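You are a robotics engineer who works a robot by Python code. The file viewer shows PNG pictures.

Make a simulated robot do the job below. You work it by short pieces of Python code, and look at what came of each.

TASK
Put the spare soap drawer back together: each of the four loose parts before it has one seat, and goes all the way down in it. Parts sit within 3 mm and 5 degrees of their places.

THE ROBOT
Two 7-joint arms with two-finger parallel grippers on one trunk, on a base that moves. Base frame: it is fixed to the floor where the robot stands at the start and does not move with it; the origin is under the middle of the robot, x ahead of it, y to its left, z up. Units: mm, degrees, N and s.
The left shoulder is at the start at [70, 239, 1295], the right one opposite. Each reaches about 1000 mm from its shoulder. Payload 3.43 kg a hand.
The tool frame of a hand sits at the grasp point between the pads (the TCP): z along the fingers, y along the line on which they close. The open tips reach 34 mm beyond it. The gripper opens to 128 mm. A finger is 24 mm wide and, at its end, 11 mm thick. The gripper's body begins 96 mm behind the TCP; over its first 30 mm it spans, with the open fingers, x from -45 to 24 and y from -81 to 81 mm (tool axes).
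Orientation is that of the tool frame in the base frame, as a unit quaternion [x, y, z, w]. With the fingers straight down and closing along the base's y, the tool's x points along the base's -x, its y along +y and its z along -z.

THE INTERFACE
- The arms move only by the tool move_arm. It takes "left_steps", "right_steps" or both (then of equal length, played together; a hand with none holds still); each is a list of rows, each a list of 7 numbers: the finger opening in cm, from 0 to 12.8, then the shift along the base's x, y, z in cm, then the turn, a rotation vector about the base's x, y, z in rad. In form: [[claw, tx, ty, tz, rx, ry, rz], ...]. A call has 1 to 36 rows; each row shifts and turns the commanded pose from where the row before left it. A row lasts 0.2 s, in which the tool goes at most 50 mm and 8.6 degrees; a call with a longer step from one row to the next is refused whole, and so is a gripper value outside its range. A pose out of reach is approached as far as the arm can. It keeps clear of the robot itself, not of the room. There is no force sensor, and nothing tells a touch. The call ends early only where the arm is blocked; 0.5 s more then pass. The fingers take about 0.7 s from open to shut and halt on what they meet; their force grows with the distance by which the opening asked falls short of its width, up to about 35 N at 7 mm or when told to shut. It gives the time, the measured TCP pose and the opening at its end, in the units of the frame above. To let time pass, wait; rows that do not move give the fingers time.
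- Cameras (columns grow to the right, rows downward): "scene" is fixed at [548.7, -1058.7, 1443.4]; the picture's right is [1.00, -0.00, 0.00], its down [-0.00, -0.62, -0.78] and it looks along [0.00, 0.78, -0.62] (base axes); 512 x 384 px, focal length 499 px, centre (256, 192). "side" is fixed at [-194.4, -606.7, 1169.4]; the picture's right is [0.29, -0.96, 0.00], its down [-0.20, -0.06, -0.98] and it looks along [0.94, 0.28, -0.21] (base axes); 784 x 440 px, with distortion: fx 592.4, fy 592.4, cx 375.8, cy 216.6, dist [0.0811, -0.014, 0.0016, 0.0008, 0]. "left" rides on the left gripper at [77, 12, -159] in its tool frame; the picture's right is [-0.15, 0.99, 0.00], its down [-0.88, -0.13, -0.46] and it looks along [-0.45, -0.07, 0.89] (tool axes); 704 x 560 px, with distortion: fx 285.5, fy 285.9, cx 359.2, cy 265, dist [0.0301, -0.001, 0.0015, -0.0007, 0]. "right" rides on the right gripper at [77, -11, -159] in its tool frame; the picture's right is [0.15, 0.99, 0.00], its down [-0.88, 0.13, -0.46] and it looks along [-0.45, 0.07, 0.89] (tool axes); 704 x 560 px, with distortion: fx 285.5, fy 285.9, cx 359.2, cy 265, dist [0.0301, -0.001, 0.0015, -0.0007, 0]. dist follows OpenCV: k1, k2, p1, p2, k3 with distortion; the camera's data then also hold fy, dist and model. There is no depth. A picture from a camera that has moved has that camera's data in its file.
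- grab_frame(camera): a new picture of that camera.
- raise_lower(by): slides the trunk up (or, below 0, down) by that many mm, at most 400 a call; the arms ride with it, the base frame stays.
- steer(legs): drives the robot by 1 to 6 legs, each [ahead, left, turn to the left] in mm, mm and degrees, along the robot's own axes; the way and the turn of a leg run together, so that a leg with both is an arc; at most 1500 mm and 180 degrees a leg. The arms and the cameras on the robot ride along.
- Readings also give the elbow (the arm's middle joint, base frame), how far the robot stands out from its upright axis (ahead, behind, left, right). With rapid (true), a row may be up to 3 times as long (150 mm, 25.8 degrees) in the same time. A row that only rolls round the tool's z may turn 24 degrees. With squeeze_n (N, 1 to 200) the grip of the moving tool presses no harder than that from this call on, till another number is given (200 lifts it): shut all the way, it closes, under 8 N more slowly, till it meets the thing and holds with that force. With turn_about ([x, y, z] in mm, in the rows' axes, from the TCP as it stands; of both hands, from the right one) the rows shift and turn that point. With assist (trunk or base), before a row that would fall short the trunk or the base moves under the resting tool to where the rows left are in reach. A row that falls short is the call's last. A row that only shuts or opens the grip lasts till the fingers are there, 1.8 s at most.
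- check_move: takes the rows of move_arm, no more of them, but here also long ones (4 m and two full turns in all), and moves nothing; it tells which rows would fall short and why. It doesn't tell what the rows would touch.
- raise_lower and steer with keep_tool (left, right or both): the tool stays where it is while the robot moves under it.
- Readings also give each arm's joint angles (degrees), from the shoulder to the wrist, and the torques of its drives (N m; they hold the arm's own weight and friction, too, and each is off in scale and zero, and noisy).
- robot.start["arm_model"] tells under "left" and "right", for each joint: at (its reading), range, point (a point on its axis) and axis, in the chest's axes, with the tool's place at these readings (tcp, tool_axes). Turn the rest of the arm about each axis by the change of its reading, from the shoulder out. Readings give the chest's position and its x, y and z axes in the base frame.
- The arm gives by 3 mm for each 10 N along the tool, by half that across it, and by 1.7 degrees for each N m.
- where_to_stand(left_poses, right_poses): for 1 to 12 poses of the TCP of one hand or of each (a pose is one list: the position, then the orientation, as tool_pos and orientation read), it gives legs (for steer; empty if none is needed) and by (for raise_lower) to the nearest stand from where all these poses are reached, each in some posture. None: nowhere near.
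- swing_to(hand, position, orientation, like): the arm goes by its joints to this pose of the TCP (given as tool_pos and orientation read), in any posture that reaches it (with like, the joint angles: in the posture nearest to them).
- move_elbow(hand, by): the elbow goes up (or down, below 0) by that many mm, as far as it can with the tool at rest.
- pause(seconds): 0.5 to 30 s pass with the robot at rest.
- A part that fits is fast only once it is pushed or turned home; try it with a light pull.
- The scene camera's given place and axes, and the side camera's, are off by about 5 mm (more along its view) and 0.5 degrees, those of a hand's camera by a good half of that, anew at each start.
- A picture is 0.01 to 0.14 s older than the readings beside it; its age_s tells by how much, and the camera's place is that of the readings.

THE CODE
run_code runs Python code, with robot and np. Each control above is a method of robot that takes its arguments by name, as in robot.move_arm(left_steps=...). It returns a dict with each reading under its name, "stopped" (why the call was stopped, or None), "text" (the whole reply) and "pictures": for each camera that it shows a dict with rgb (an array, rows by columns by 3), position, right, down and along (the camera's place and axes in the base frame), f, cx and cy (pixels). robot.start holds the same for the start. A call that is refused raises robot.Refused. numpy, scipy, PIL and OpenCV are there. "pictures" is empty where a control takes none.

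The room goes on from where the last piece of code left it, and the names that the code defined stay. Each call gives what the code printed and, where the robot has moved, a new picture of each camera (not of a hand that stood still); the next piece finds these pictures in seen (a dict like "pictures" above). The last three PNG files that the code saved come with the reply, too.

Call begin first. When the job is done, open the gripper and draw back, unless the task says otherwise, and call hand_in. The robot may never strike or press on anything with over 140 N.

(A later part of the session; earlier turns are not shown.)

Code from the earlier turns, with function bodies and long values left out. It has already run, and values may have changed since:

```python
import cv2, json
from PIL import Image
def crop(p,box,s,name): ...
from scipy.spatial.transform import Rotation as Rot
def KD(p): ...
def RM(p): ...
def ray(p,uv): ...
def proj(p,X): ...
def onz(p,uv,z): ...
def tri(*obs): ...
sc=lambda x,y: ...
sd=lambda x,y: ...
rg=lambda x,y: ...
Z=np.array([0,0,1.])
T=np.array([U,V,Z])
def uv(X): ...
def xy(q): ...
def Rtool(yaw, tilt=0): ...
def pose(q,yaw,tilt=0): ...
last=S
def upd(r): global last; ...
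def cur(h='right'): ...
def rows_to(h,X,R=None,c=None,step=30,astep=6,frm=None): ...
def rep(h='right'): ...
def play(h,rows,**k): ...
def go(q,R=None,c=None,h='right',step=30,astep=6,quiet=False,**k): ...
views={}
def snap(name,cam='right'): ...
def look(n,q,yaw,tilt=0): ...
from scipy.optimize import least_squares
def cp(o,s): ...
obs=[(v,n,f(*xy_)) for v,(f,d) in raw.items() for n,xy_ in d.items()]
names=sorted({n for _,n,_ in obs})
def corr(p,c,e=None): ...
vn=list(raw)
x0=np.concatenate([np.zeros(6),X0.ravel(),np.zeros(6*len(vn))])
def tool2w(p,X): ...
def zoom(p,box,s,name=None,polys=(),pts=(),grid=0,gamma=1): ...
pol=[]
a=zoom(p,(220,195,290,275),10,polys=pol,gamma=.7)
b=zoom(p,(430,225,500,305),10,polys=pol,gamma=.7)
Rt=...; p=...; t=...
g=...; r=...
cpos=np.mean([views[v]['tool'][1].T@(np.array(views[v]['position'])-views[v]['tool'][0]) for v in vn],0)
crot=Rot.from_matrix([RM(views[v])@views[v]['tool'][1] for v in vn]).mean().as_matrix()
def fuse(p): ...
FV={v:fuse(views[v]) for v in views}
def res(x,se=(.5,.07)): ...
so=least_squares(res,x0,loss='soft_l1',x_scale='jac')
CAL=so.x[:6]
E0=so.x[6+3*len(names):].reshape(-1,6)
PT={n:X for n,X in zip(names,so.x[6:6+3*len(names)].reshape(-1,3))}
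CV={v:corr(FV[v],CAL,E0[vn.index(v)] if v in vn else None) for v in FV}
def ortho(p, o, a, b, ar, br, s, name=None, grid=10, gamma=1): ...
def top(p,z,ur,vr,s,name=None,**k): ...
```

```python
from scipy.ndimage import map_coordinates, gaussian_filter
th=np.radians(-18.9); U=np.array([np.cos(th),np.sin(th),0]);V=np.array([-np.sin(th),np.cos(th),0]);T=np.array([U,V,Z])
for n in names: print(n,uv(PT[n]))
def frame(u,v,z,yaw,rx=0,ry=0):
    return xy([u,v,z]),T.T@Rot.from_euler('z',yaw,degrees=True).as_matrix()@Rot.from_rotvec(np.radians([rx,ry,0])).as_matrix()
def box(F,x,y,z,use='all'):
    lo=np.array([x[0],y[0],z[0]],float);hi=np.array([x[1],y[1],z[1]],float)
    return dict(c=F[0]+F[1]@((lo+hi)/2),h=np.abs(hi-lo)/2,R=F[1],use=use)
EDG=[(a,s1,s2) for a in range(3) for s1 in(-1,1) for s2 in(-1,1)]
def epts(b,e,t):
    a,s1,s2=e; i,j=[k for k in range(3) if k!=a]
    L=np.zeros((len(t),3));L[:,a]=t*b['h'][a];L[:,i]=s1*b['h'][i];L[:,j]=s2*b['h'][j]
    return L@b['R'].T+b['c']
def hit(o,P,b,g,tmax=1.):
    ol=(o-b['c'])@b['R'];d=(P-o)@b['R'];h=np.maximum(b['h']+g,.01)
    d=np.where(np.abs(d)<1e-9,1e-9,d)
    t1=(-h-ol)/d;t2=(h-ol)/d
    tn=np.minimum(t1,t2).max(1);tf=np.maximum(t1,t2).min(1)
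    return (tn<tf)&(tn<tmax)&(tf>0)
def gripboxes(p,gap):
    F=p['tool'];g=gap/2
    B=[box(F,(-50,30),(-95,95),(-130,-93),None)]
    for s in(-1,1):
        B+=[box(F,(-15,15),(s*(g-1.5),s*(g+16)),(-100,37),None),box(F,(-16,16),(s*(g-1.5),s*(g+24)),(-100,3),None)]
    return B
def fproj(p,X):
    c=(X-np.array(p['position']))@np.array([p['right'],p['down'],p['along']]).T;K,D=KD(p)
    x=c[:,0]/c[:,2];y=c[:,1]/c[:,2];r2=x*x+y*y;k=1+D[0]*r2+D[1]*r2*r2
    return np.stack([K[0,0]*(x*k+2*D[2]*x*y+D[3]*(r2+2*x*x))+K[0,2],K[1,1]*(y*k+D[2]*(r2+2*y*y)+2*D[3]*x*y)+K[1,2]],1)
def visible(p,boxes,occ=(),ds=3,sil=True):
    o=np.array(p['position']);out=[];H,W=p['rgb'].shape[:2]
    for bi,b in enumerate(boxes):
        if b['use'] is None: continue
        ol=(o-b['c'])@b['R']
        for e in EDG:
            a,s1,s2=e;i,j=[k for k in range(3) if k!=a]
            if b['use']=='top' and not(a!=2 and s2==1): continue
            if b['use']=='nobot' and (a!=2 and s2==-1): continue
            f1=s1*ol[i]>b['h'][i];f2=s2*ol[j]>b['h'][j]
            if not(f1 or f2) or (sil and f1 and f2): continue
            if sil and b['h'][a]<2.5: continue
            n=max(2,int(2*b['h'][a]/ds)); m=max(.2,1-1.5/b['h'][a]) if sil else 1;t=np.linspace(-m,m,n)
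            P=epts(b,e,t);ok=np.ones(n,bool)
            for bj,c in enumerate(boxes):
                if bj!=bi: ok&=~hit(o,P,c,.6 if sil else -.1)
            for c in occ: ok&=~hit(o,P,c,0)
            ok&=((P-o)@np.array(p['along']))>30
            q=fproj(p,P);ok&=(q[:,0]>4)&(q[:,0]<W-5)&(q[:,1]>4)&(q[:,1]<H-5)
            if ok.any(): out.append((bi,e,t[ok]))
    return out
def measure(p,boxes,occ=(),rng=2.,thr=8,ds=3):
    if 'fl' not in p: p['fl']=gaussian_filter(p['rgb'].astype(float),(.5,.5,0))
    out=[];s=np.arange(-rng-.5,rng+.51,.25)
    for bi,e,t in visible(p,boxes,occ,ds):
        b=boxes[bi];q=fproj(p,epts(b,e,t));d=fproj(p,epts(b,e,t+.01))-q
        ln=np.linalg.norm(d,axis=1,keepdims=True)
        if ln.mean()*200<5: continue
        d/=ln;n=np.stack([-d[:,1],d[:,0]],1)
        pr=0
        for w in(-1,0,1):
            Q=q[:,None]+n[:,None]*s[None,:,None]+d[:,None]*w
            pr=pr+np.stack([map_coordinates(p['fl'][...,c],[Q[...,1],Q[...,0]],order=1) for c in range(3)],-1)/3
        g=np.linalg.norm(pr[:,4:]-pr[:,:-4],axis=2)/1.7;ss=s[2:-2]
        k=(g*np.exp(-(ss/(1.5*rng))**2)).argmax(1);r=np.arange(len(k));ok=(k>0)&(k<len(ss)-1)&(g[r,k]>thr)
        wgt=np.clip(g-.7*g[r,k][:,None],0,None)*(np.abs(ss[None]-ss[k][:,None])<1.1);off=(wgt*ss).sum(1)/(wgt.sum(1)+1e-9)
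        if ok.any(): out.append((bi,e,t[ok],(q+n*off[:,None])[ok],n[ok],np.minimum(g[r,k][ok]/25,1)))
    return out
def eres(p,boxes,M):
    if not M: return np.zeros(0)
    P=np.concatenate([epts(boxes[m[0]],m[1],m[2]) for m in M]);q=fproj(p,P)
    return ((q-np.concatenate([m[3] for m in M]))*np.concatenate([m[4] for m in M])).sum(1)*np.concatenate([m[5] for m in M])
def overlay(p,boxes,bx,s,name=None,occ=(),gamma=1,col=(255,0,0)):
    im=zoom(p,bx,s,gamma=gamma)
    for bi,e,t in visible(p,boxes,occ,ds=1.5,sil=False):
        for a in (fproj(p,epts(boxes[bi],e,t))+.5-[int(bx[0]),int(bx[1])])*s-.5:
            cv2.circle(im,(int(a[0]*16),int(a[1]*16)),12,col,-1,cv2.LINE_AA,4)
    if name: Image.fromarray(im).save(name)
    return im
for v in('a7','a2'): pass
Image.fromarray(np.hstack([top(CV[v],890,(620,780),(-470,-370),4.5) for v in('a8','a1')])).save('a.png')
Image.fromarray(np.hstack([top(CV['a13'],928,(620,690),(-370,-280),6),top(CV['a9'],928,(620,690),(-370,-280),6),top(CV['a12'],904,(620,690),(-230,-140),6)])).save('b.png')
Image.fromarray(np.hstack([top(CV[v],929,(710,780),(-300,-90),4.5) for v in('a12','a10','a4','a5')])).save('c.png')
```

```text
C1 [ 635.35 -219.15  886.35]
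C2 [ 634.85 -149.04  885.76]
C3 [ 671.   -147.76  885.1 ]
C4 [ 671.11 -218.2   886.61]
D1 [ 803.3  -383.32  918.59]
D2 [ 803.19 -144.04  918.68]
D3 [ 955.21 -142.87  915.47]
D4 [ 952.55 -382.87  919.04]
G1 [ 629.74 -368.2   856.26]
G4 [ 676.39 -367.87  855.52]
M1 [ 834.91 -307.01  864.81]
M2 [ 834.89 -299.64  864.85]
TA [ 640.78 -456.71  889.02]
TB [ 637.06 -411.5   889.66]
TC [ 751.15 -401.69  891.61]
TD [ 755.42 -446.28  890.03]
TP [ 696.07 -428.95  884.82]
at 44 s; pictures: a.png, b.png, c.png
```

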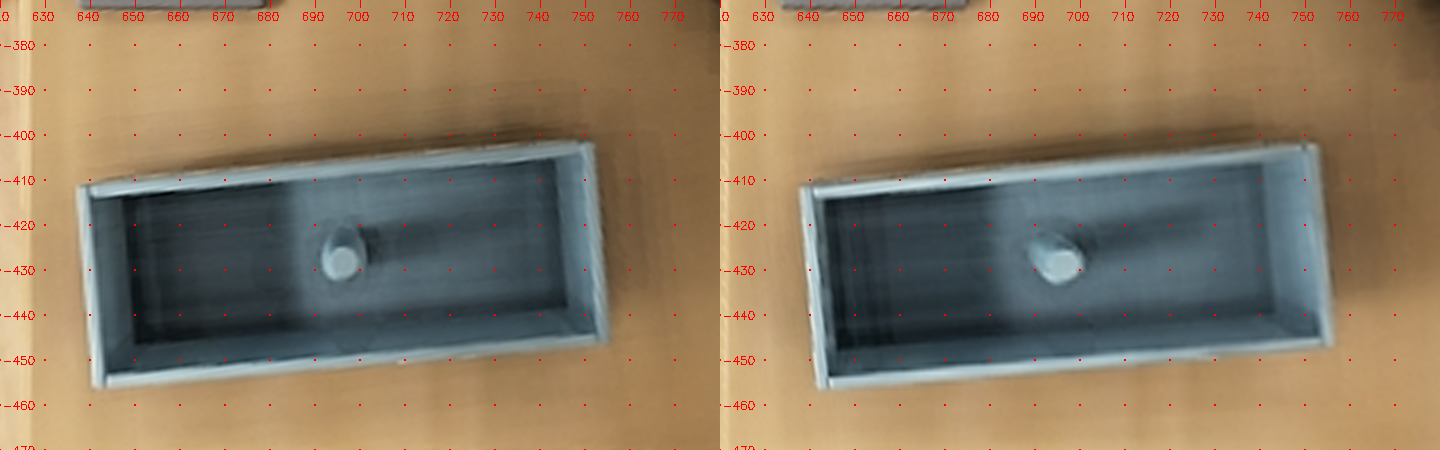

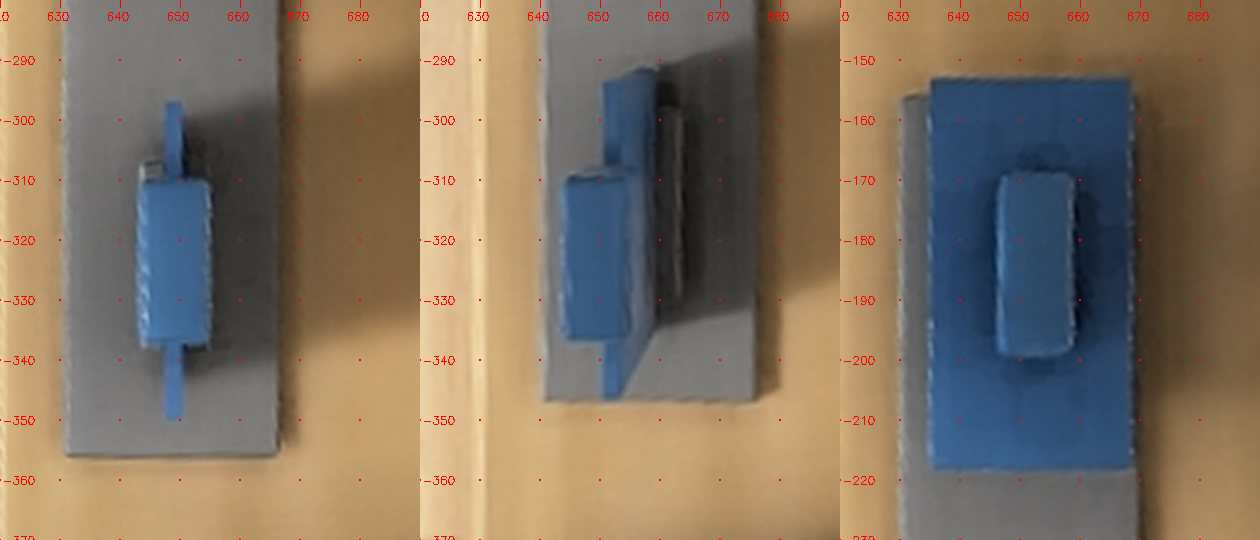

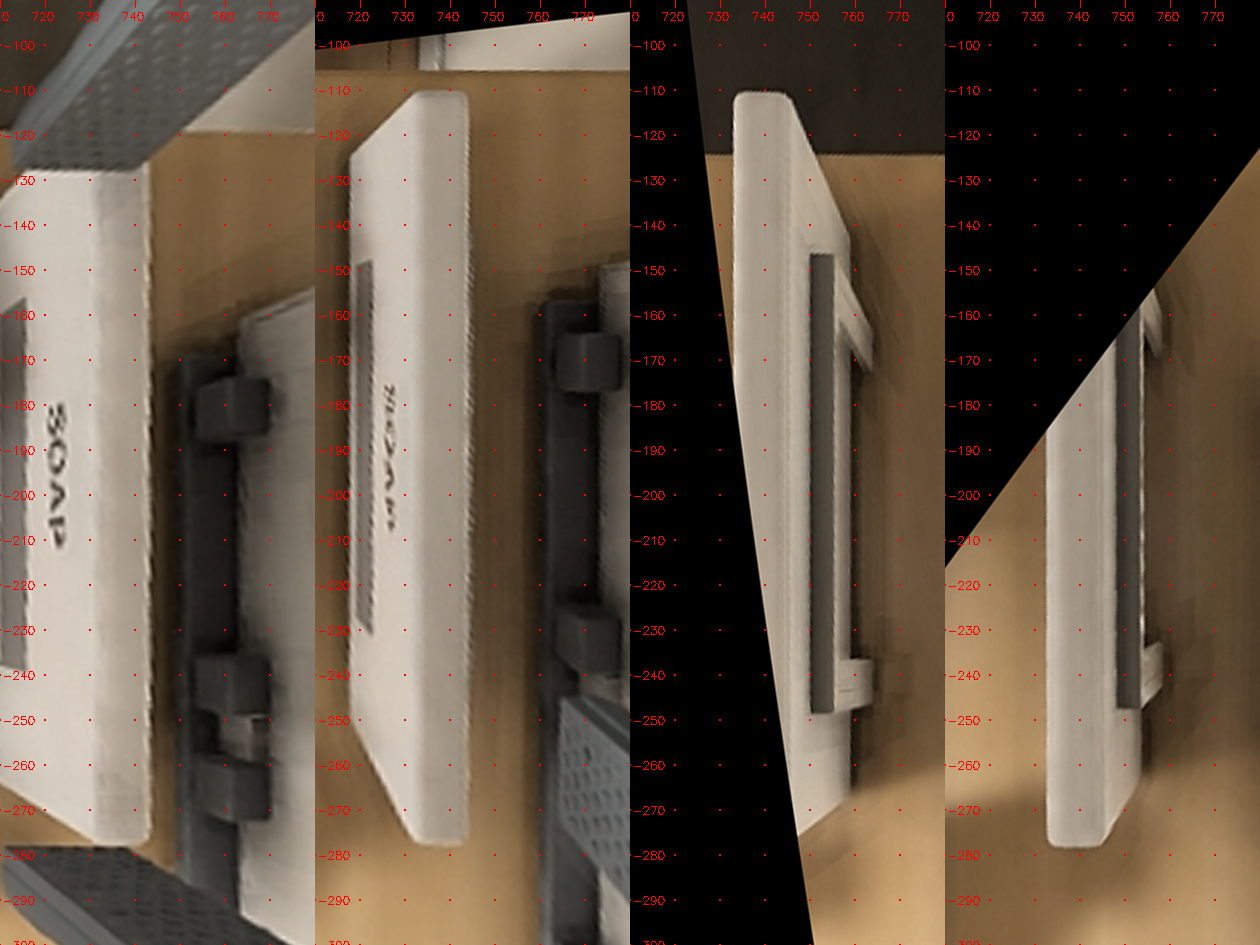

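```python
G=dict(zt=850.5, du=878,dv=-383.2,dyaw=0,dz=918.6,dW=149.6,dL=239.5,dt=2.5,w1=-12.6,w2=37.7,cw=121.5,dfl=864.8,dbot=857,
 pu=0,pW=96,pf=-7.5,pb=-4.5,ptop=906,pbot=858,
 tu=696.1,tv=-429,tyaw=5,tL=114.6,tW=45,tH=39.5,tt=2.5,
 iu=650,iv=-323.5,iyaw=0,iW=56,it=3,iH=55,iT=72,itw=28,itt=12,
 cu=653,cv=-183.6,cyaw=0.6,cL=70,cW=36,cz=886,cT=903,ctl=30,ctw=12,
 nu=738.5,nv=-194,nyaw=0,nL=168,nt=12,nH=79,sL=110,sD=5.5,sz=63,
 gu0=629.8,gu1=676.4,gv0=-368,gv1=-144,gz=856)
def drawer(g,plate=True):
    F=frame(g['du'],g['dv'],0,g['dyaw']);W=g['dW']/2;t=g['dt'];z=(g['dbot'],g['dz']);L=g['dL']
    B=[box(F,(-W,-W+t),(0,L),z,'top'),box(F,(W-t,W),(0,L),z,'top'),box(F,(-W,W),(0,t),z,'top'),box(F,(-W,W),(L-t,L),z,'top'),
       box(F,(g['w1']-t/2,g['w1']+t/2),(t,L-t),z,'top'),box(F,(g['w2']-t/2,g['w2']+t/2),(t,L-t),z,'top'),
       box(F,(g['w1'],g['w2']),(g['cw']-t/2,g['cw']+t/2),z,'top'),box(F,(-W,W),(0,L),(g['dbot'],g['dfl']),None)]
    B.append(box(F,(g['pu']-g['pW']/2,g['pu']+g['pW']/2),(g['pf'],g['pb']),(g['pbot'],g['ptop']),None))
    return B
def tubB(g,F):
    L=g['tL']/2;W=g['tW']/2;t=g['tt'];z=(0,g['tH'])
    return [box(F,(-L,L),(-W,-W+t),z,'nobot'),box(F,(-L,L),(W-t,W),z,'nobot'),box(F,(-L,-L+t),(-W,W),z,'top'),box(F,(L-t,L),(-W,W),z,'top'),box(F,(-L,L),(-W,W),(0,2.5),None),box(F,(-4.5,4.5),(-4.5,4.5),(0,34.5),None)]
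def divB(g,F):
    return [box(F,(-g['it']/2,g['it']/2),(-g['iW']/2,g['iW']/2),(0,g['iH']),'nobot'),box(F,(-g['itt']/2,g['itt']/2),(-g['itw']/2,g['itw']/2),(g['iH'],g['iT']))]
def capB(g,F):
    return [box(F,(-g['cW']/2,g['cW']/2),(-g['cL']/2,g['cL']/2),(g['cz']-858.5,g['cz']-856)),box(F,(-g['ctw']/2,g['ctw']/2),(-g['ctl']/2,g['ctl']/2),(g['cz']-856,g['cT']-856),'nobot'),box(F,(-8,8),(-8,8),(0,g['cz']-858),None)]
def panB(g,F):
    t=g['nt']/2
    return [box(F,(-t,t),(-g['nL']/2,g['nL']/2),(0,g['nH'])),box(F,(t,t+g['sD']),(-g['sL']/2,g['sL']/2),(g['sz']-4,g['sz']),None),box(F,(t,t+8),(-55,-42),(0,g['sz']-4),None),box(F,(t,t+8),(42,55),(0,g['sz']-4),None)]
def world(g):
    return drawer(g)+tubB(g,frame(g['tu'],g['tv'],g['zt'],g['tyaw']))+divB(g,frame(g['iu'],g['iv'],g['gz'],g['iyaw']))+capB(g,frame(g['cu'],g['cv'],856,g['cyaw']))+panB(g,frame(g['nu'],g['nv'],g['zt'],g['nyaw']))+[box(frame(0,0,0,0),(g['gu0'],g['gu1']),(g['gv0'],g['gv1']),(g['zt'],g['gz']),'top')]
vs=['a1']+['a%d'%i for i in range(2,14)]
free=[k for k in G if k not in 'dfl dbot pu pW pf pb ptop pbot sL sD sz'.split()]
EE={v:(E0[vn.index(v)] if v in vn else np.zeros(6)) for v in vs}
import time
from scipy.sparse import lil_matrix
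def fitall(rng):
    global CAL,G
    B=world(G);cams={v:corr(FV[v],CAL,EE[v]) for v in vs}
    Ms={v:measure(cams[v],B,gripboxes(FV[v],128),rng=rng) for v in vs}
    g0=np.array([G[k] for k in free]);n=len(free)
    def f(x):
        g=dict(G);g.update(zip(free,x[6:6+n]));B=world(g);E=x[6+n:].reshape(-1,6)
        r=[eres(corr(FV[v],x[:6],E[i]),B,Ms[v])/.5 for i,v in enumerate(vs)]
        return np.concatenate(r),np.concatenate([x[:3]/2,x[3:6]/.3,(x[6:6+n]-g0)/3,(E[:,:3]/.5).ravel(),(E[:,3:]/.07).ravel()])
    x=np.concatenate([CAL,g0]+[EE[v] for v in vs])
    r,pr=f(x);r0=np.concatenate([r,pr]);J=np.array([(np.concatenate(f(x+1e-2*e))-r0)/1e-2 for e in np.eye(len(x))]).T
    dx=np.zeros(len(x))
    for it in range(8):
        rr=r0+J@dx;w=np.ones(len(rr));w[:len(r)]=.5/np.sqrt(1+(rr[:len(r)]/1.)**2)
        dx=np.linalg.lstsq(J*w[:,None],-r0*w,rcond=None)[0]
    x=x+dx;CAL=x[:6];G.update(zip(free,x[6:6+n]))
    for i,v in enumerate(vs): EE[v]=x[6+n+6*i:12+n+6*i]
    print('n',len(r),'mad px',np.median(np.abs(f(x)[0]))*.5)
t0=time.time()
for rng in(2.5,2,1.5): fitall(rng)
print(time.time()-t0,CAL,{k:round(float(v),2) for k,v in G.items()}); print(np.array([EE[v] for v in vs]))
CV={v:corr(FV[v],CAL,EE[v]) for v in vs}
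overlay(CV['a6'],world(G),(80,0,600,350),2.8,'a.png');overlay(CV['a13'],world(G),(160,70,600,350),3.3,'b.png');overlay(CV['a3'],world(G),(220,0,700,330),3,'c.png');
```

```text
n 6291 mad px 0.12323454939998883
n 6258 mad px 0.11186287284899807
n 6267 mad px 0.11170403372272784
9.972254514694214 [-1.14 -0.91 -0.   -0.02 -0.08 -0.04] {'zt': 852.77, 'du': 877.94, 'dv': -383.83, 'dyaw': -0.08, 'dz': 917.9, 'dW': 150.27, 'dL': 240.1, 'dt': 3.04, 'w1': -12.1, 'w2': 38.03, 'cw': 121.53, 'dfl': 864.8, 'dbot': 857.0, 'pu': 0.0, 'pW': 96.0, 'pf': -7.5, 'pb': -4.5, 'ptop': 906.0, 'pbot': 858.0, 'tu': 696.1, 'tv': -427.74, 'tyaw': 4.76, 'tL': 115.3, 'tW': 42.59, 'tH': 37.23, 'tt': 2.68, 'iu': 649.95, 'iv': -323.71, 'iyaw': -0.01, 'iW': 56.18, 'it': 2.91, 'iH': 52.68, 'iT': 70.19, 'itw': 26.56, 'itt': 11.83, 'cu': 653.26, 'cv': -183.52, 'cyaw': 0.02, 'cL': 69.5, 'cW': 35.64, 'cz': 887.58, 'cT': 903.29, 'ctl': 29.67, 'ctw': 12.18, 'nu': 738.47, 'nv': -194.2, 'nyaw': -0.05, 'nL': 168.15, 'nt': 12.19, 'nH': 73.96, 'sL': 110.0, 'sD': 5.5, 'sz': 63.0, 'gu0': 630.2, 'gu1': 676.08, 'gv0': -368.41, 'gv1': -143.55, 'gz': 856.56}
[[-0.33  0.27  0.07 -0.05 -0.02  0.01]
 [ 0.54  0.29  0.02  0.02  0.01  0.04]
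 [-0.24 -0.17  0.05  0.02 -0.01 -0.04]
 [-0.4  -0.19  0.05  0.07 -0.   -0.03]
 [ 0.35 -0.99 -0.08  0.06  0.04  0.03]
 [ 0.81  0.4  -0.22 -0.    0.12 -0.02]
 [-0.34 -0.38 -0.17  0.04  0.    0.01]
 [-0.27  0.26  0.22 -0.03 -0.02  0.05]
 [-0.01  0.5   0.2  -0.03 -0.07 -0.02]
 [-0.22 -0.2  -0.41  0.03 -0.   -0.04]
 [ 0.07  0.11  0.02 -0.01 -0.01  0.01]
 [-0.02 -0.2   0.08 -0.01 -0.01  0.01]
 [ 0.07  0.3   0.14 -0.05 -0.01 -0.  ]]
at 44 s; pictures: a.png, b.png, c.png
```

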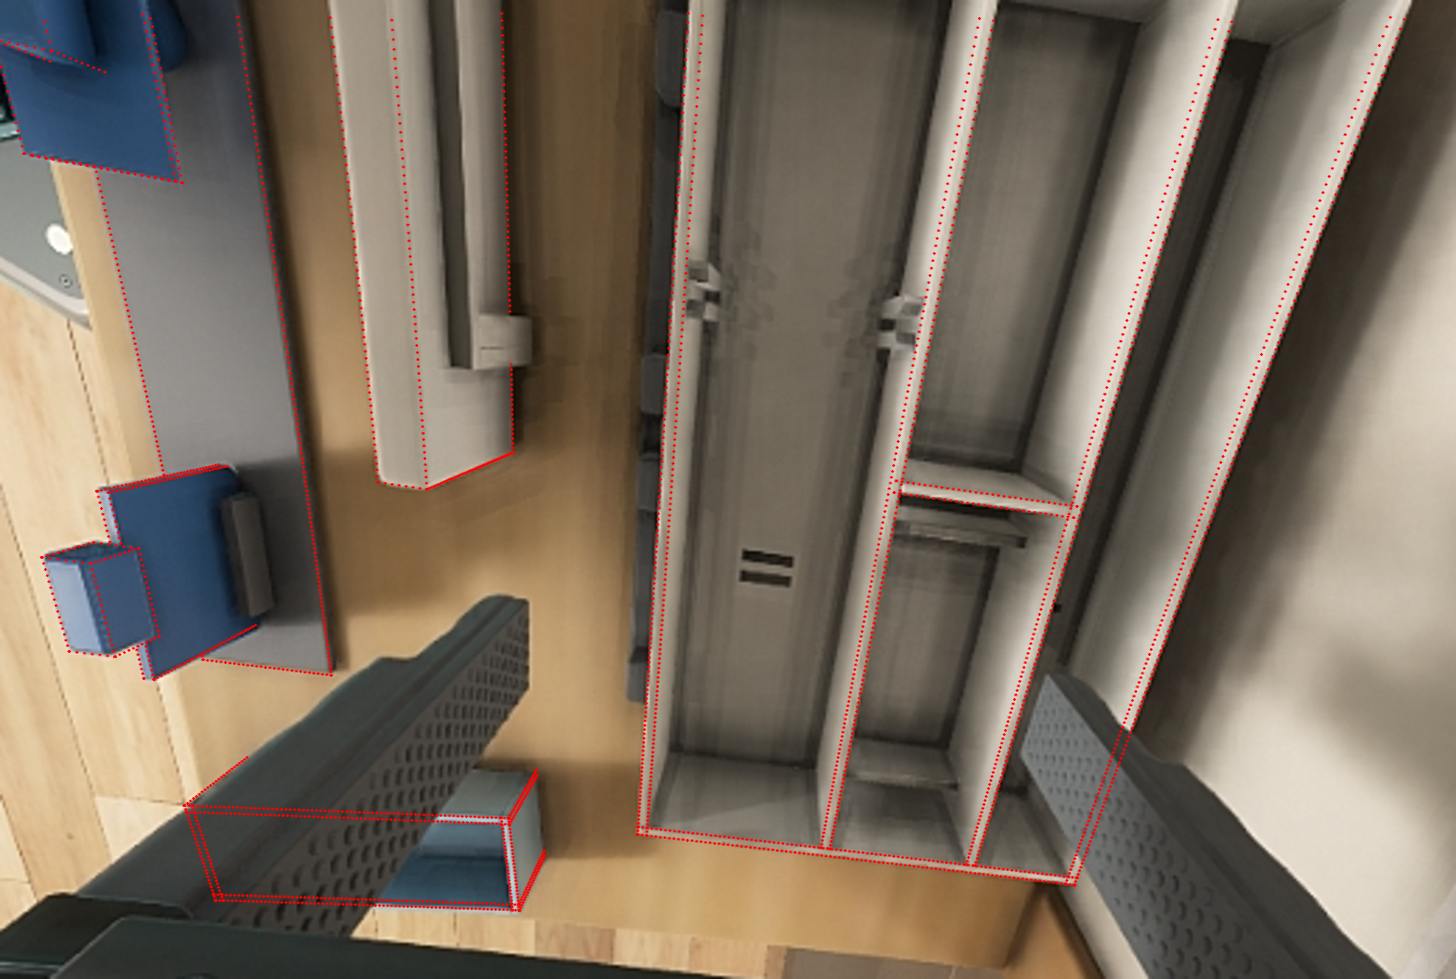

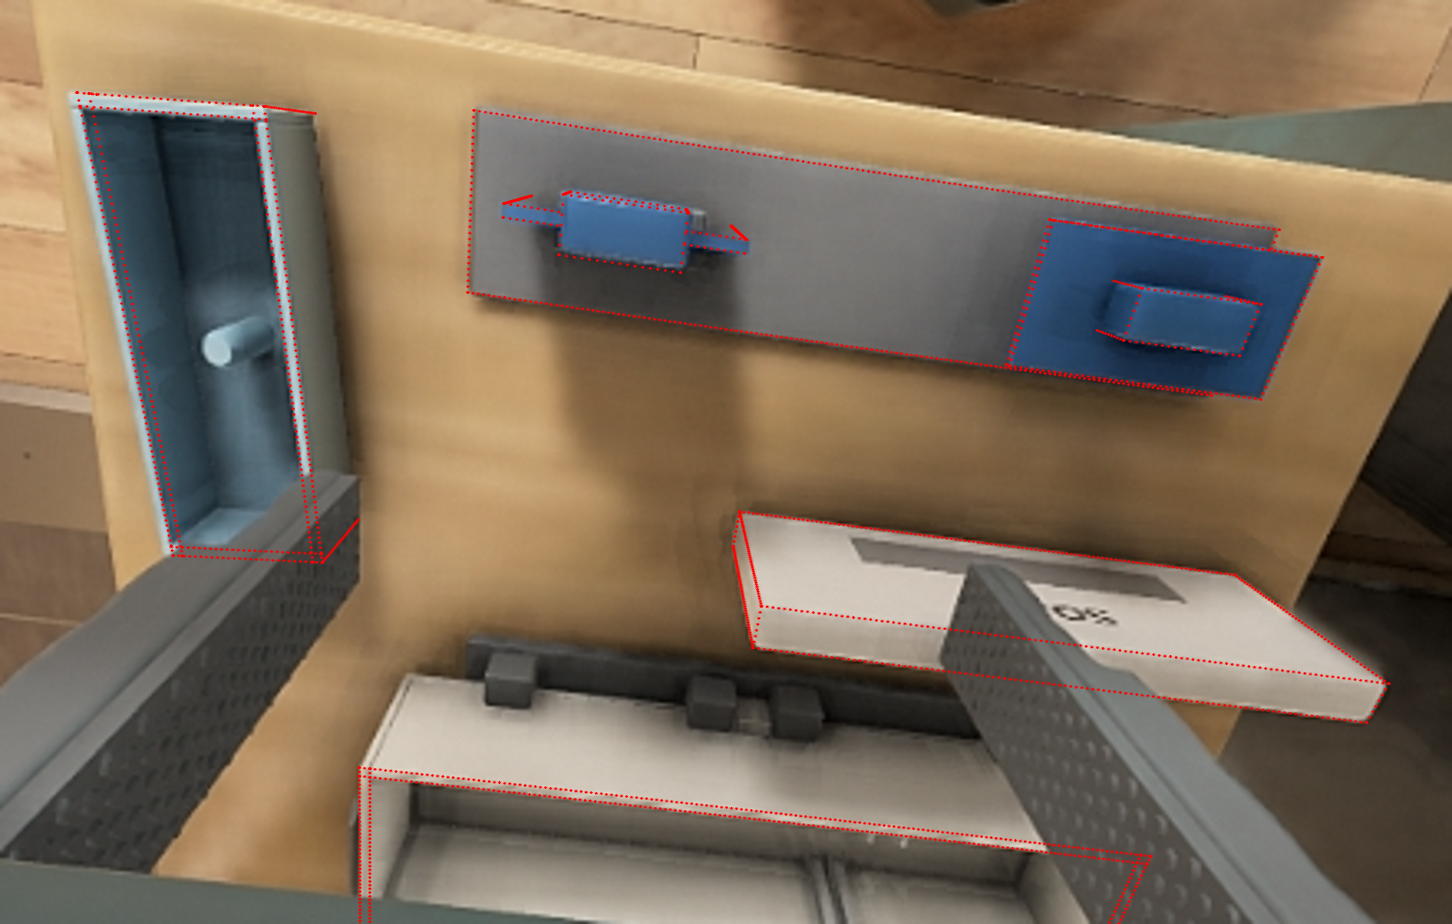

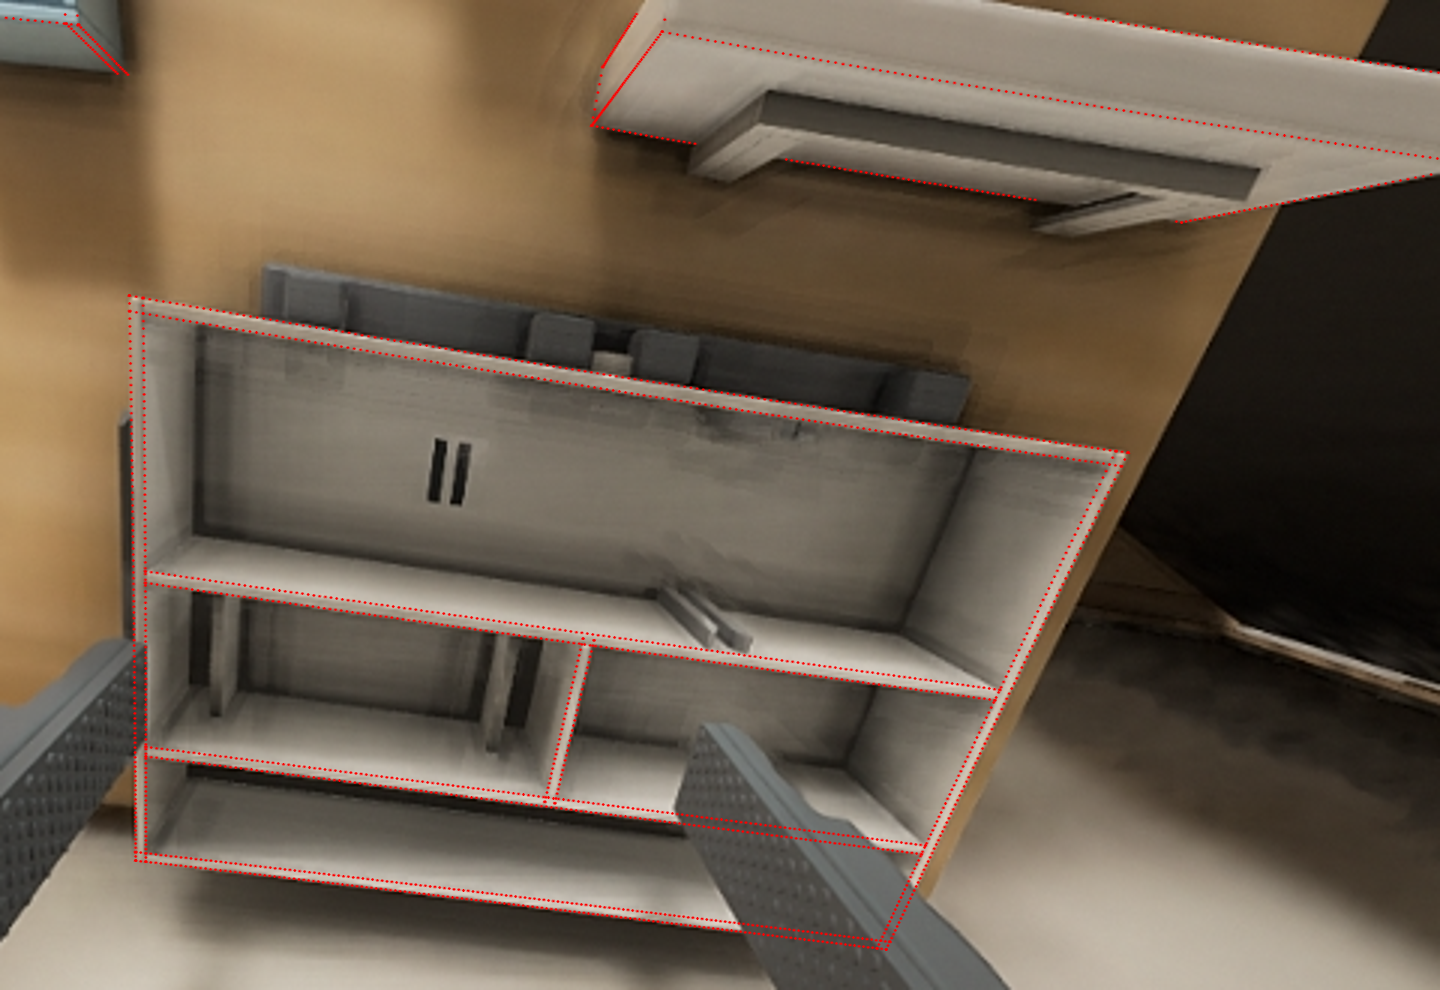

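```python
G.update(tv=-429.05,tW=45.2,tt=2.6,tyaw=4.9)
for rng in(1.25,1.25): fitall(rng)
print(CAL,{k:round(float(v),2) for k,v in G.items()})
CV={v:corr(FV[v],CAL,EE[v]) for v in vs}
def side(p,u,vr,zr,s,**k): return ortho(p,[u,0,0],[0,1,0],[0,0,1],vr,zr,s,**k)
def front(p,v,ur,zr,s,**k): return ortho(p,[0,v,0],[1,0,0],[0,0,1],ur,zr,s,**k)
Image.fromarray(np.hstack([side(CV[v],859.3,(-245,-205),(855,925),12) for v in('a9','a10','a3')])).save('a.png')
Image.fromarray(np.vstack([side(CV[v],752,(-265,-125),(845,925),6) for v in('a3','a4','a6')])).save('b.png')
Image.fromarray(np.hstack([overlay(CV['a8'],world(G),(270,110,435,205),5),overlay(CV['a7'],world(G),(100,120,285,215),5)])).save('c.png')
```

```text
n 6169 mad px 0.1102300118379309
n 6171 mad px 0.11039482131966082
[-1.14 -0.78 -0.19 -0.03 -0.08 -0.04] {'zt': 853.01, 'du': 877.94, 'dv': -383.83, 'dyaw': -0.08, 'dz': 918.13, 'dW': 150.25, 'dL': 240.09, 'dt': 3.04, 'w1': -12.1, 'w2': 38.02, 'cw': 121.52, 'dfl': 864.8, 'dbot': 857.0, 'pu': 0.0, 'pW': 96.0, 'pf': -7.5, 'pb': -4.5, 'ptop': 906.0, 'pbot': 858.0, 'tu': 696.21, 'tv': -428.99, 'tyaw': 4.74, 'tL': 115.29, 'tW': 45.1, 'tH': 37.25, 'tt': 2.67, 'iu': 649.97, 'iv': -323.73, 'iyaw': -0.01, 'iW': 56.15, 'it': 2.99, 'iH': 52.55, 'iT': 70.12, 'itw': 26.53, 'itt': 11.97, 'cu': 653.27, 'cv': -183.54, 'cyaw': 0.03, 'cL': 69.5, 'cW': 35.63, 'cz': 887.83, 'cT': 903.54, 'ctl': 29.67, 'ctw': 12.17, 'nu': 738.48, 'nv': -194.21, 'nyaw': -0.05, 'nL': 168.15, 'nt': 12.18, 'nH': 73.98, 'sL': 110.0, 'sD': 5.5, 'sz': 63.0, 'gu0': 630.23, 'gu1': 676.09, 'gv0': -368.41, 'gv1': -143.58, 'gz': 856.82}
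at 44 s; pictures: a.png, b.png, c.png
```

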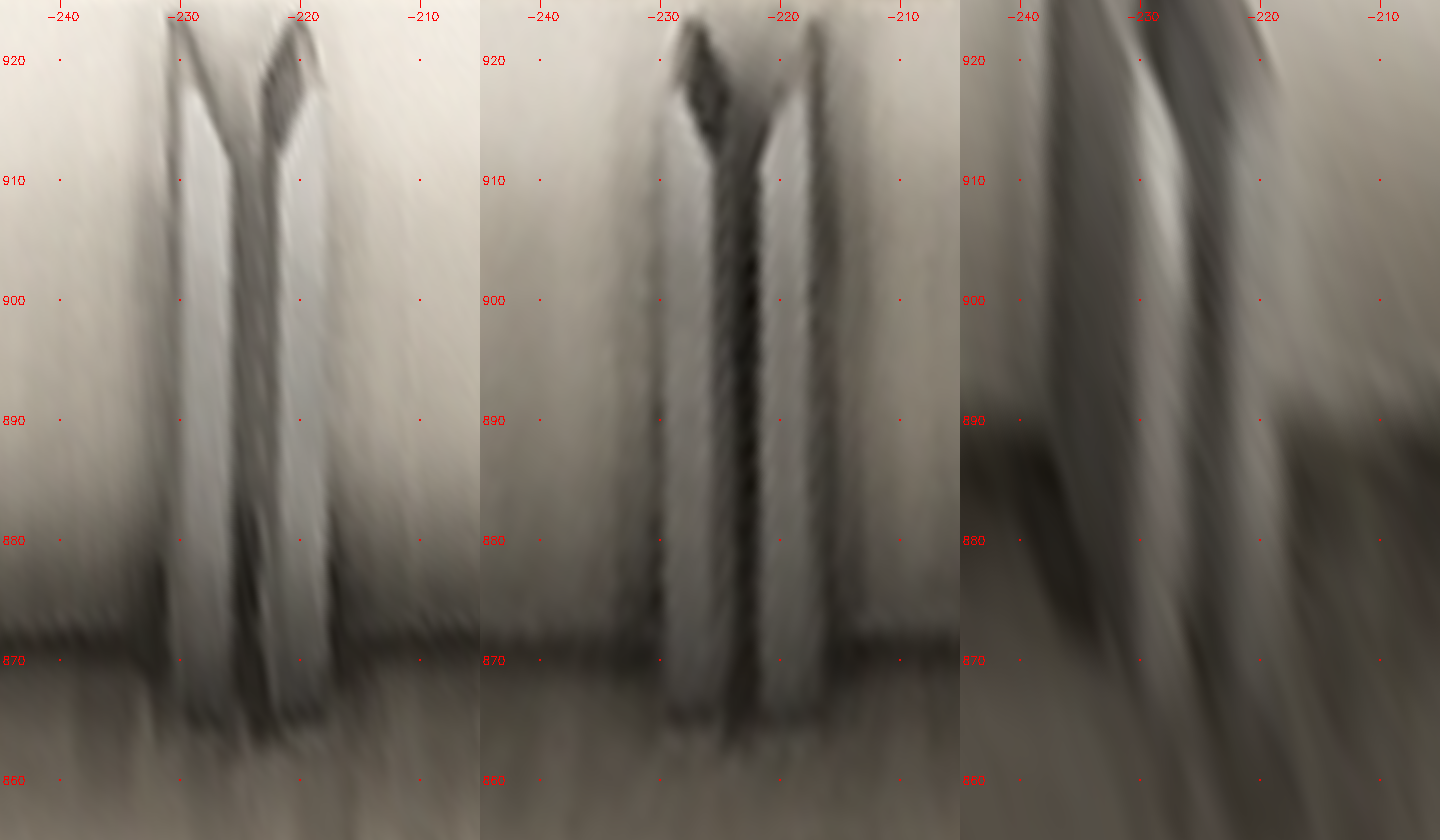

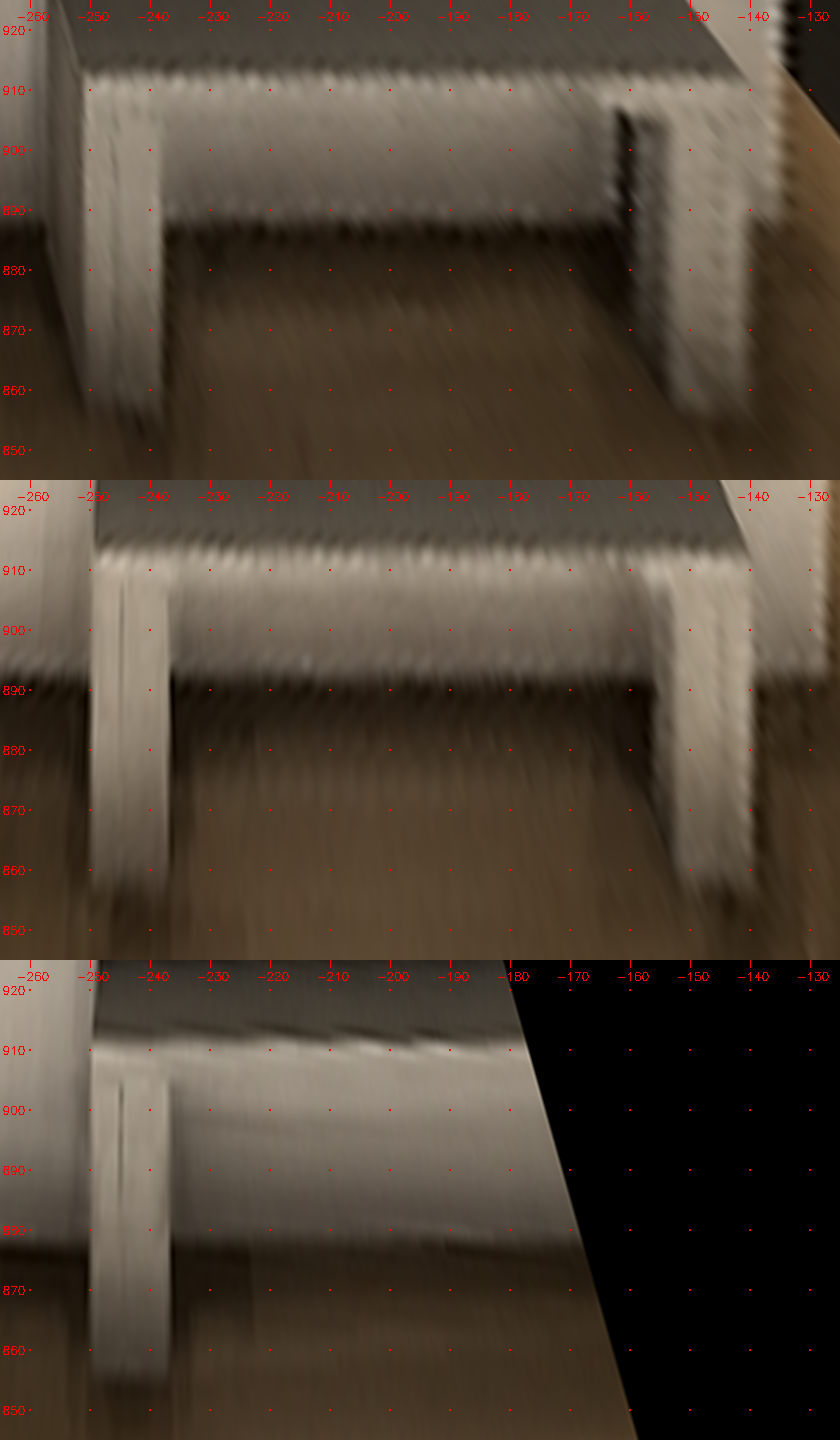

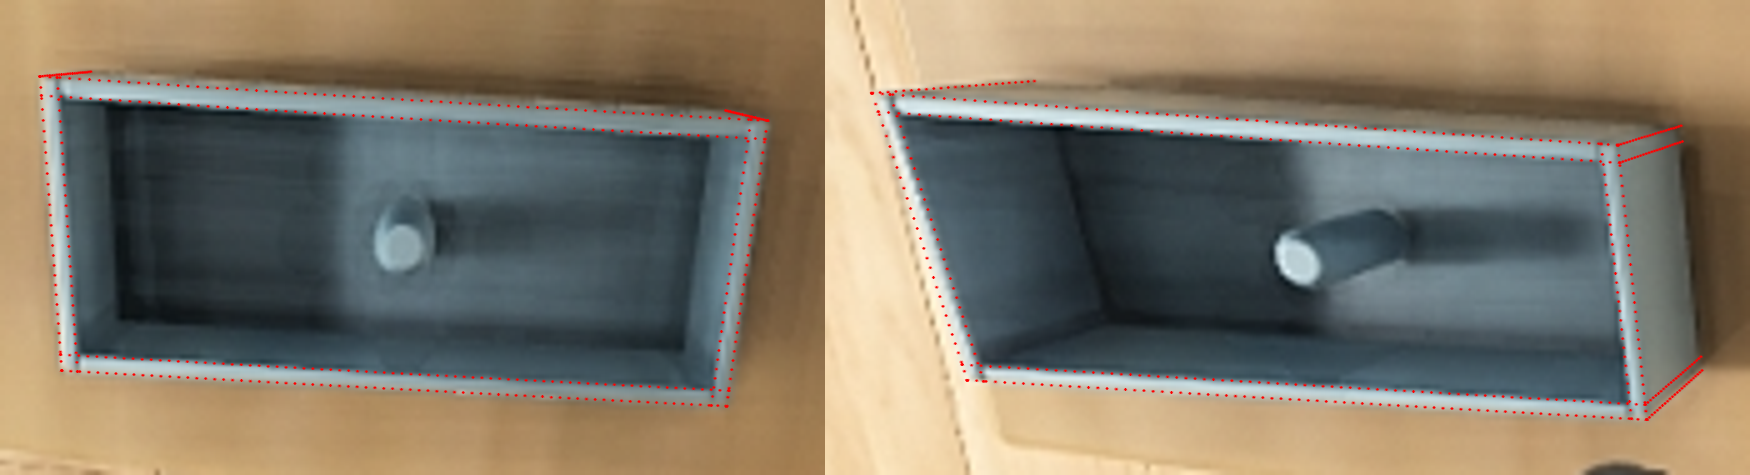

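```python
Rc_=Rot.from_rotvec(np.radians(CAL[3:])).as_matrix()
MROT=Rc_@crot; MPOS=cpos+crot.T@CAL[:3]     # camera in tool frame
def settool(q):
    Rt=RM(q).T@MROT; q['tool']=(np.array(q['position'])-Rt@MPOS,Rt); return q
def gn(f,x,nr,its=6,h=1e-2):
    r0=f(x);J=np.array([(f(x+h*e)-r0)/h for e in np.eye(len(x))]).T;dx=np.zeros(len(x))
    for it in range(its):
        rr=r0+J@dx;w=np.ones(len(rr));w[:nr]=.5/np.sqrt(1+rr[:nr]**2)
        dx=np.linalg.lstsq(J*w[:,None],-r0*w,rcond=None)[0]
    Jw=J*w[:,None]
    return x+dx,np.sqrt(np.diag(np.linalg.inv(Jw.T@Jw)))
def locate(p,boxes,gap,occ=(),verbose=True):
    q0=fuse(p);e=np.zeros(6);q0['fl']=gaussian_filter(p['rgb'].astype(float),(.5,.5,0))
    for rng in(1.75,1.5,1.25):
        q=settool(corr(q0,CAL,e));oc=gripboxes(q,gap)+(list(occ(q)) if callable(occ) else list(occ))
        M=measure(q,boxes,oc,rng=rng);nr=sum(len(m[2]) for m in M)
        f=lambda x:np.concatenate([eres(corr(q0,CAL,x),boxes,M)/.5,x[:3]/.6,x[3:]/.08])
        e,sd=gn(f,e,nr)
    q=settool(corr(q0,CAL,e))
    if verbose: print('loc n',nr,'mad',round(np.median(np.abs(f(e)[:nr]))*.5,2),'e',e,'| tool',*tp(q['tool']))
    return q
def tp(F):
    R=F[1];z=T@R[:,2];y=T@R[:,1]
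    return uv(F[0]),'yaw %.2f'%np.degrees(np.arctan2(-y[0],y[1])),'zdir(deg)',np.degrees(z[:2])
def shot(n,boxes=None,gap=None,occ=()):
    upd(robot.pause(seconds=0.5));p=snap(n)
    CV[n]=locate(p,world(G) if boxes is None else boxes,last['right_finger_gap'] if gap is None else gap,occ);return CV[n]
def rel(dq=(0,0,0),rv=(0,0,0),c=None,step=10,astep=4,quiet=False,**k):
    R=Rot.from_rotvec(np.radians(xy(rv))).as_matrix()
    r=play('right',rows_to('right',xy(dq),R,c,step,astep,frm=(np.zeros(3),np.eye(3))),**k)
    if not quiet: rep()
    return r
def goF(F,q,R,c=None,step=10,astep=4,**k):
    r=play('right',rows_to('right',xy(q),R,c,step,astep,frm=F),**k);rep();return r
Image.fromarray(np.vstack([side(CV[v],914.4,(-390,-255),(855,925),8) for v in('a9','a3')])).save('a.png')
go([696,-429,985],Rtool(-85.26),step=20)
rel([0,0,-40],c=4.0)
q=shot('b1')
overlay(q,world(G),(250,130,470,330),5,'b.png',occ=gripboxes(q,40));
```

```text
right uvz [ 696.37 -429.81  985.3 ] rv(uvz) [  0.12   0.02 -84.91] gap 127.9 stopped None t 47.7
   j [69.5, 98.8, -63.4, 125.3, -84.0, 93.1, -48.8] tq [4.34, 7.32, 8.41, 1.09, 0.01, 0.08, 0.24] elb [ 440.24 -650.79 1201.6 ]
right uvz [ 696.42 -429.05  944.  ] rv(uvz) [ -0.14   0.1  -84.75] gap 40.3 stopped None t 49.0
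   j [66.0, 98.8, -67.4, 125.8, -87.9, 87.0, -48.6] tq [4.76, 9.23, 8.67, 1.37, 0.01, 0.06, 0.23] elb [ 442.46 -648.33 1200.7 ]
loc n 255 mad 0.13 e [-0.17 -0.41  0.19  0.04 -0.05 -0.01] | tool [ 695.77 -429.24  945.16] yaw -84.88 zdir(deg) [-0.04 -0.06]
at 49 s; pictures: scene, right, side, a.png, b.png
```

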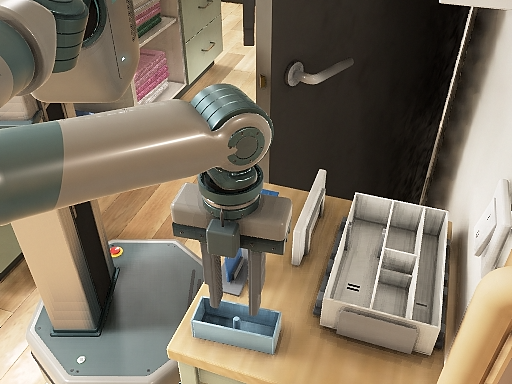

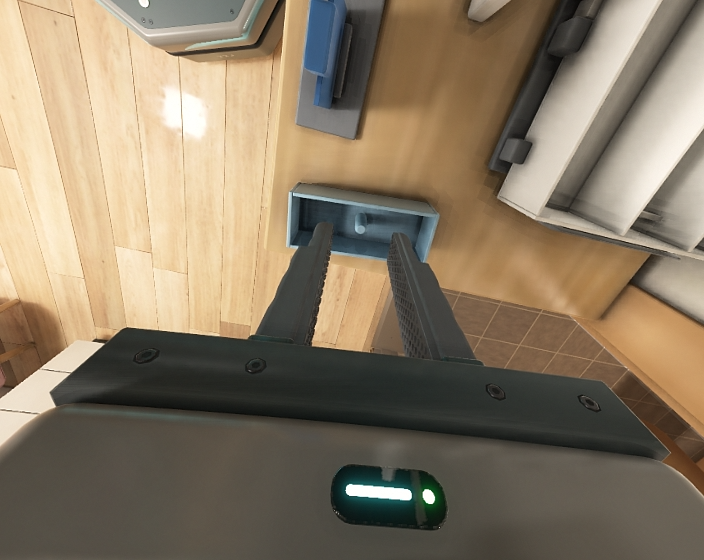

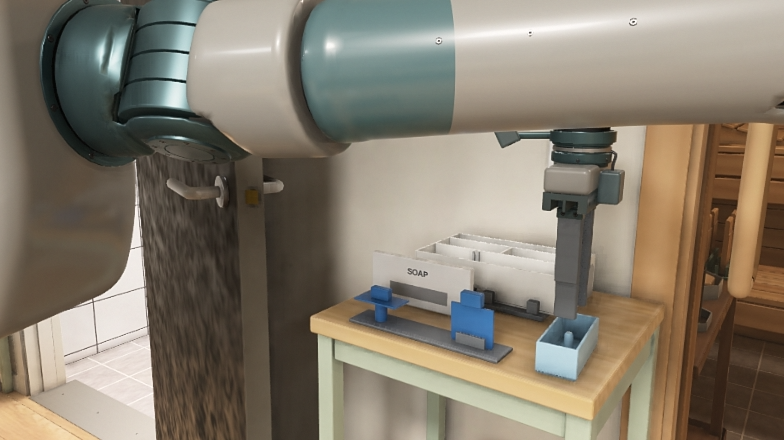

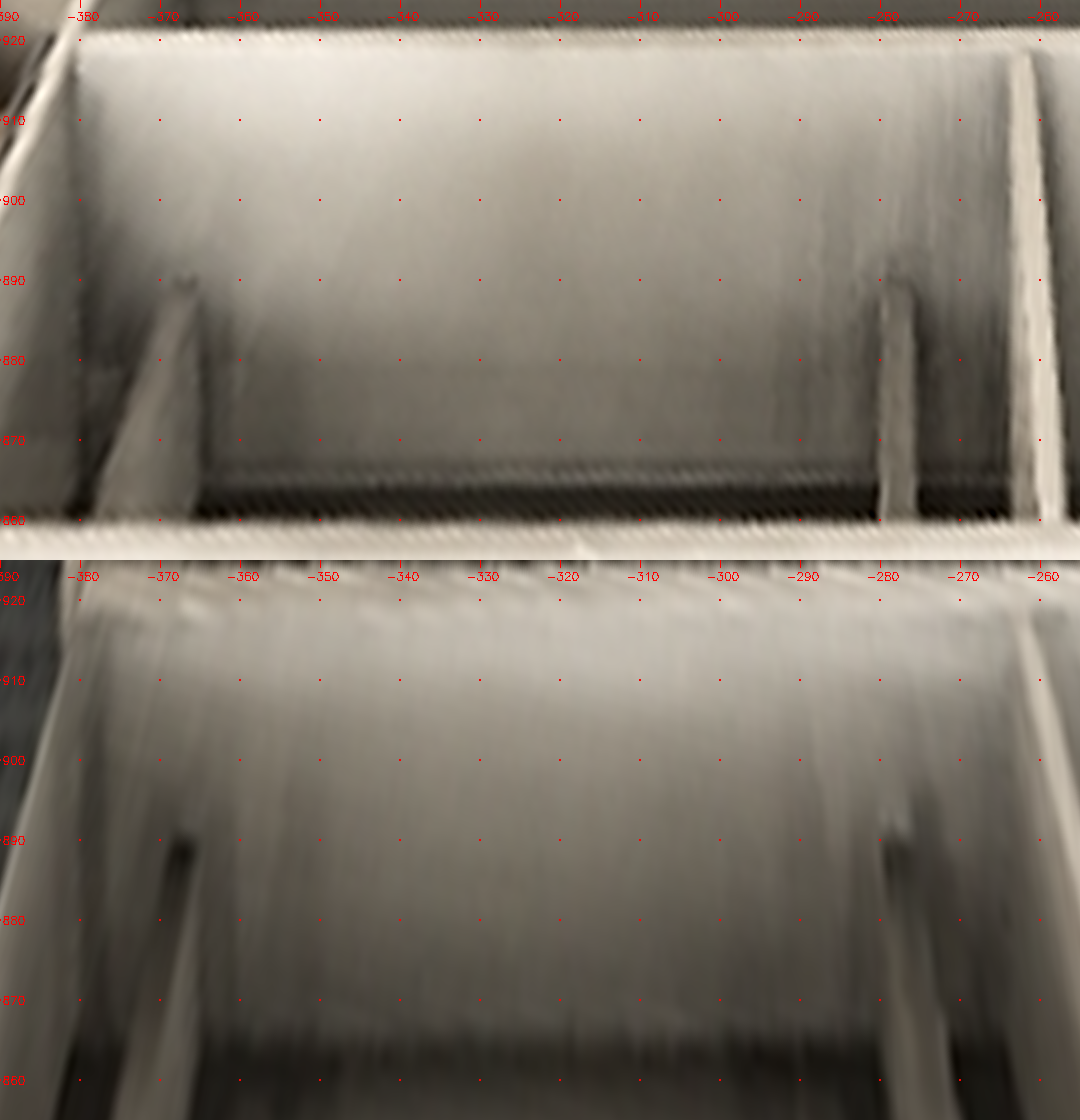

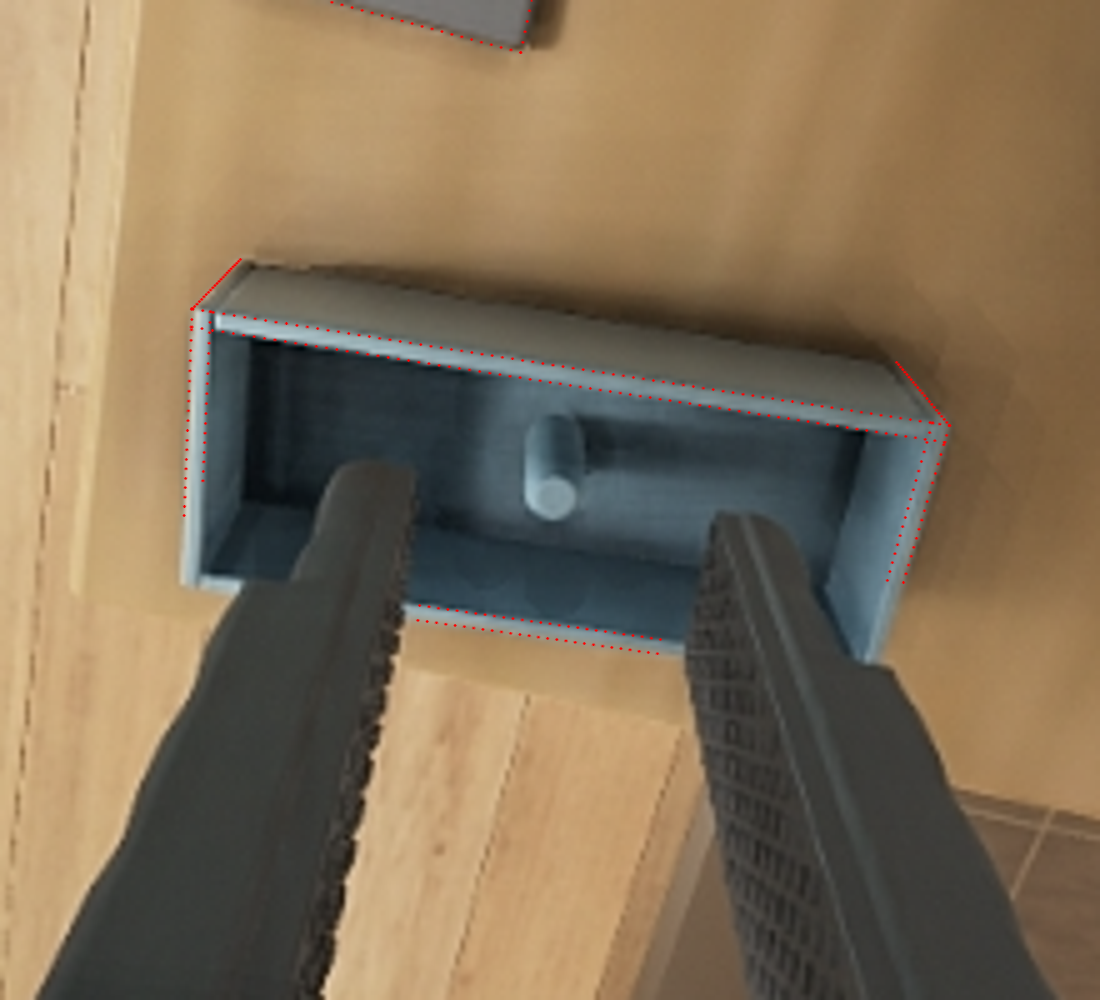

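```python
goF(q['tool'],[696.2,-429,898],Rtool(-85.26),c=3.0,step=8)
q=shot('b2')
pol=[tool2w(q,[[12,sg*16.5,-40],[12,sg*16.5,34],[-12,sg*16.5,34]]) for sg in(-1,1)]+[tool2w(q,[[0,0,0],[0,0,34]])]
zoom(q,(250,180,490,350),5,'a.png',polys=pol,gamma=.7);
```

```text
right uvz [ 696.77 -429.14  898.4 ] rv(uvz) [  0.39  -0.06 -85.32] gap 30.3 stopped None t 51.1
   j [61.9, 98.3, -72.0, 125.6, -92.7, 79.4, -47.6] tq [4.6, 10.47, 8.33, 1.68, -0.07, 0.01, 0.23] elb [ 442.03 -650.17 1196.5 ]
loc n 168 mad 0.12 e [-0.25 -0.37 -0.5   0.   -0.04 -0.01] | tool [ 695.7  -429.21  897.99] yaw -85.34 zdir(deg) [0.2  0.14]
at 52 s; pictures: scene, right, side, a.png
```

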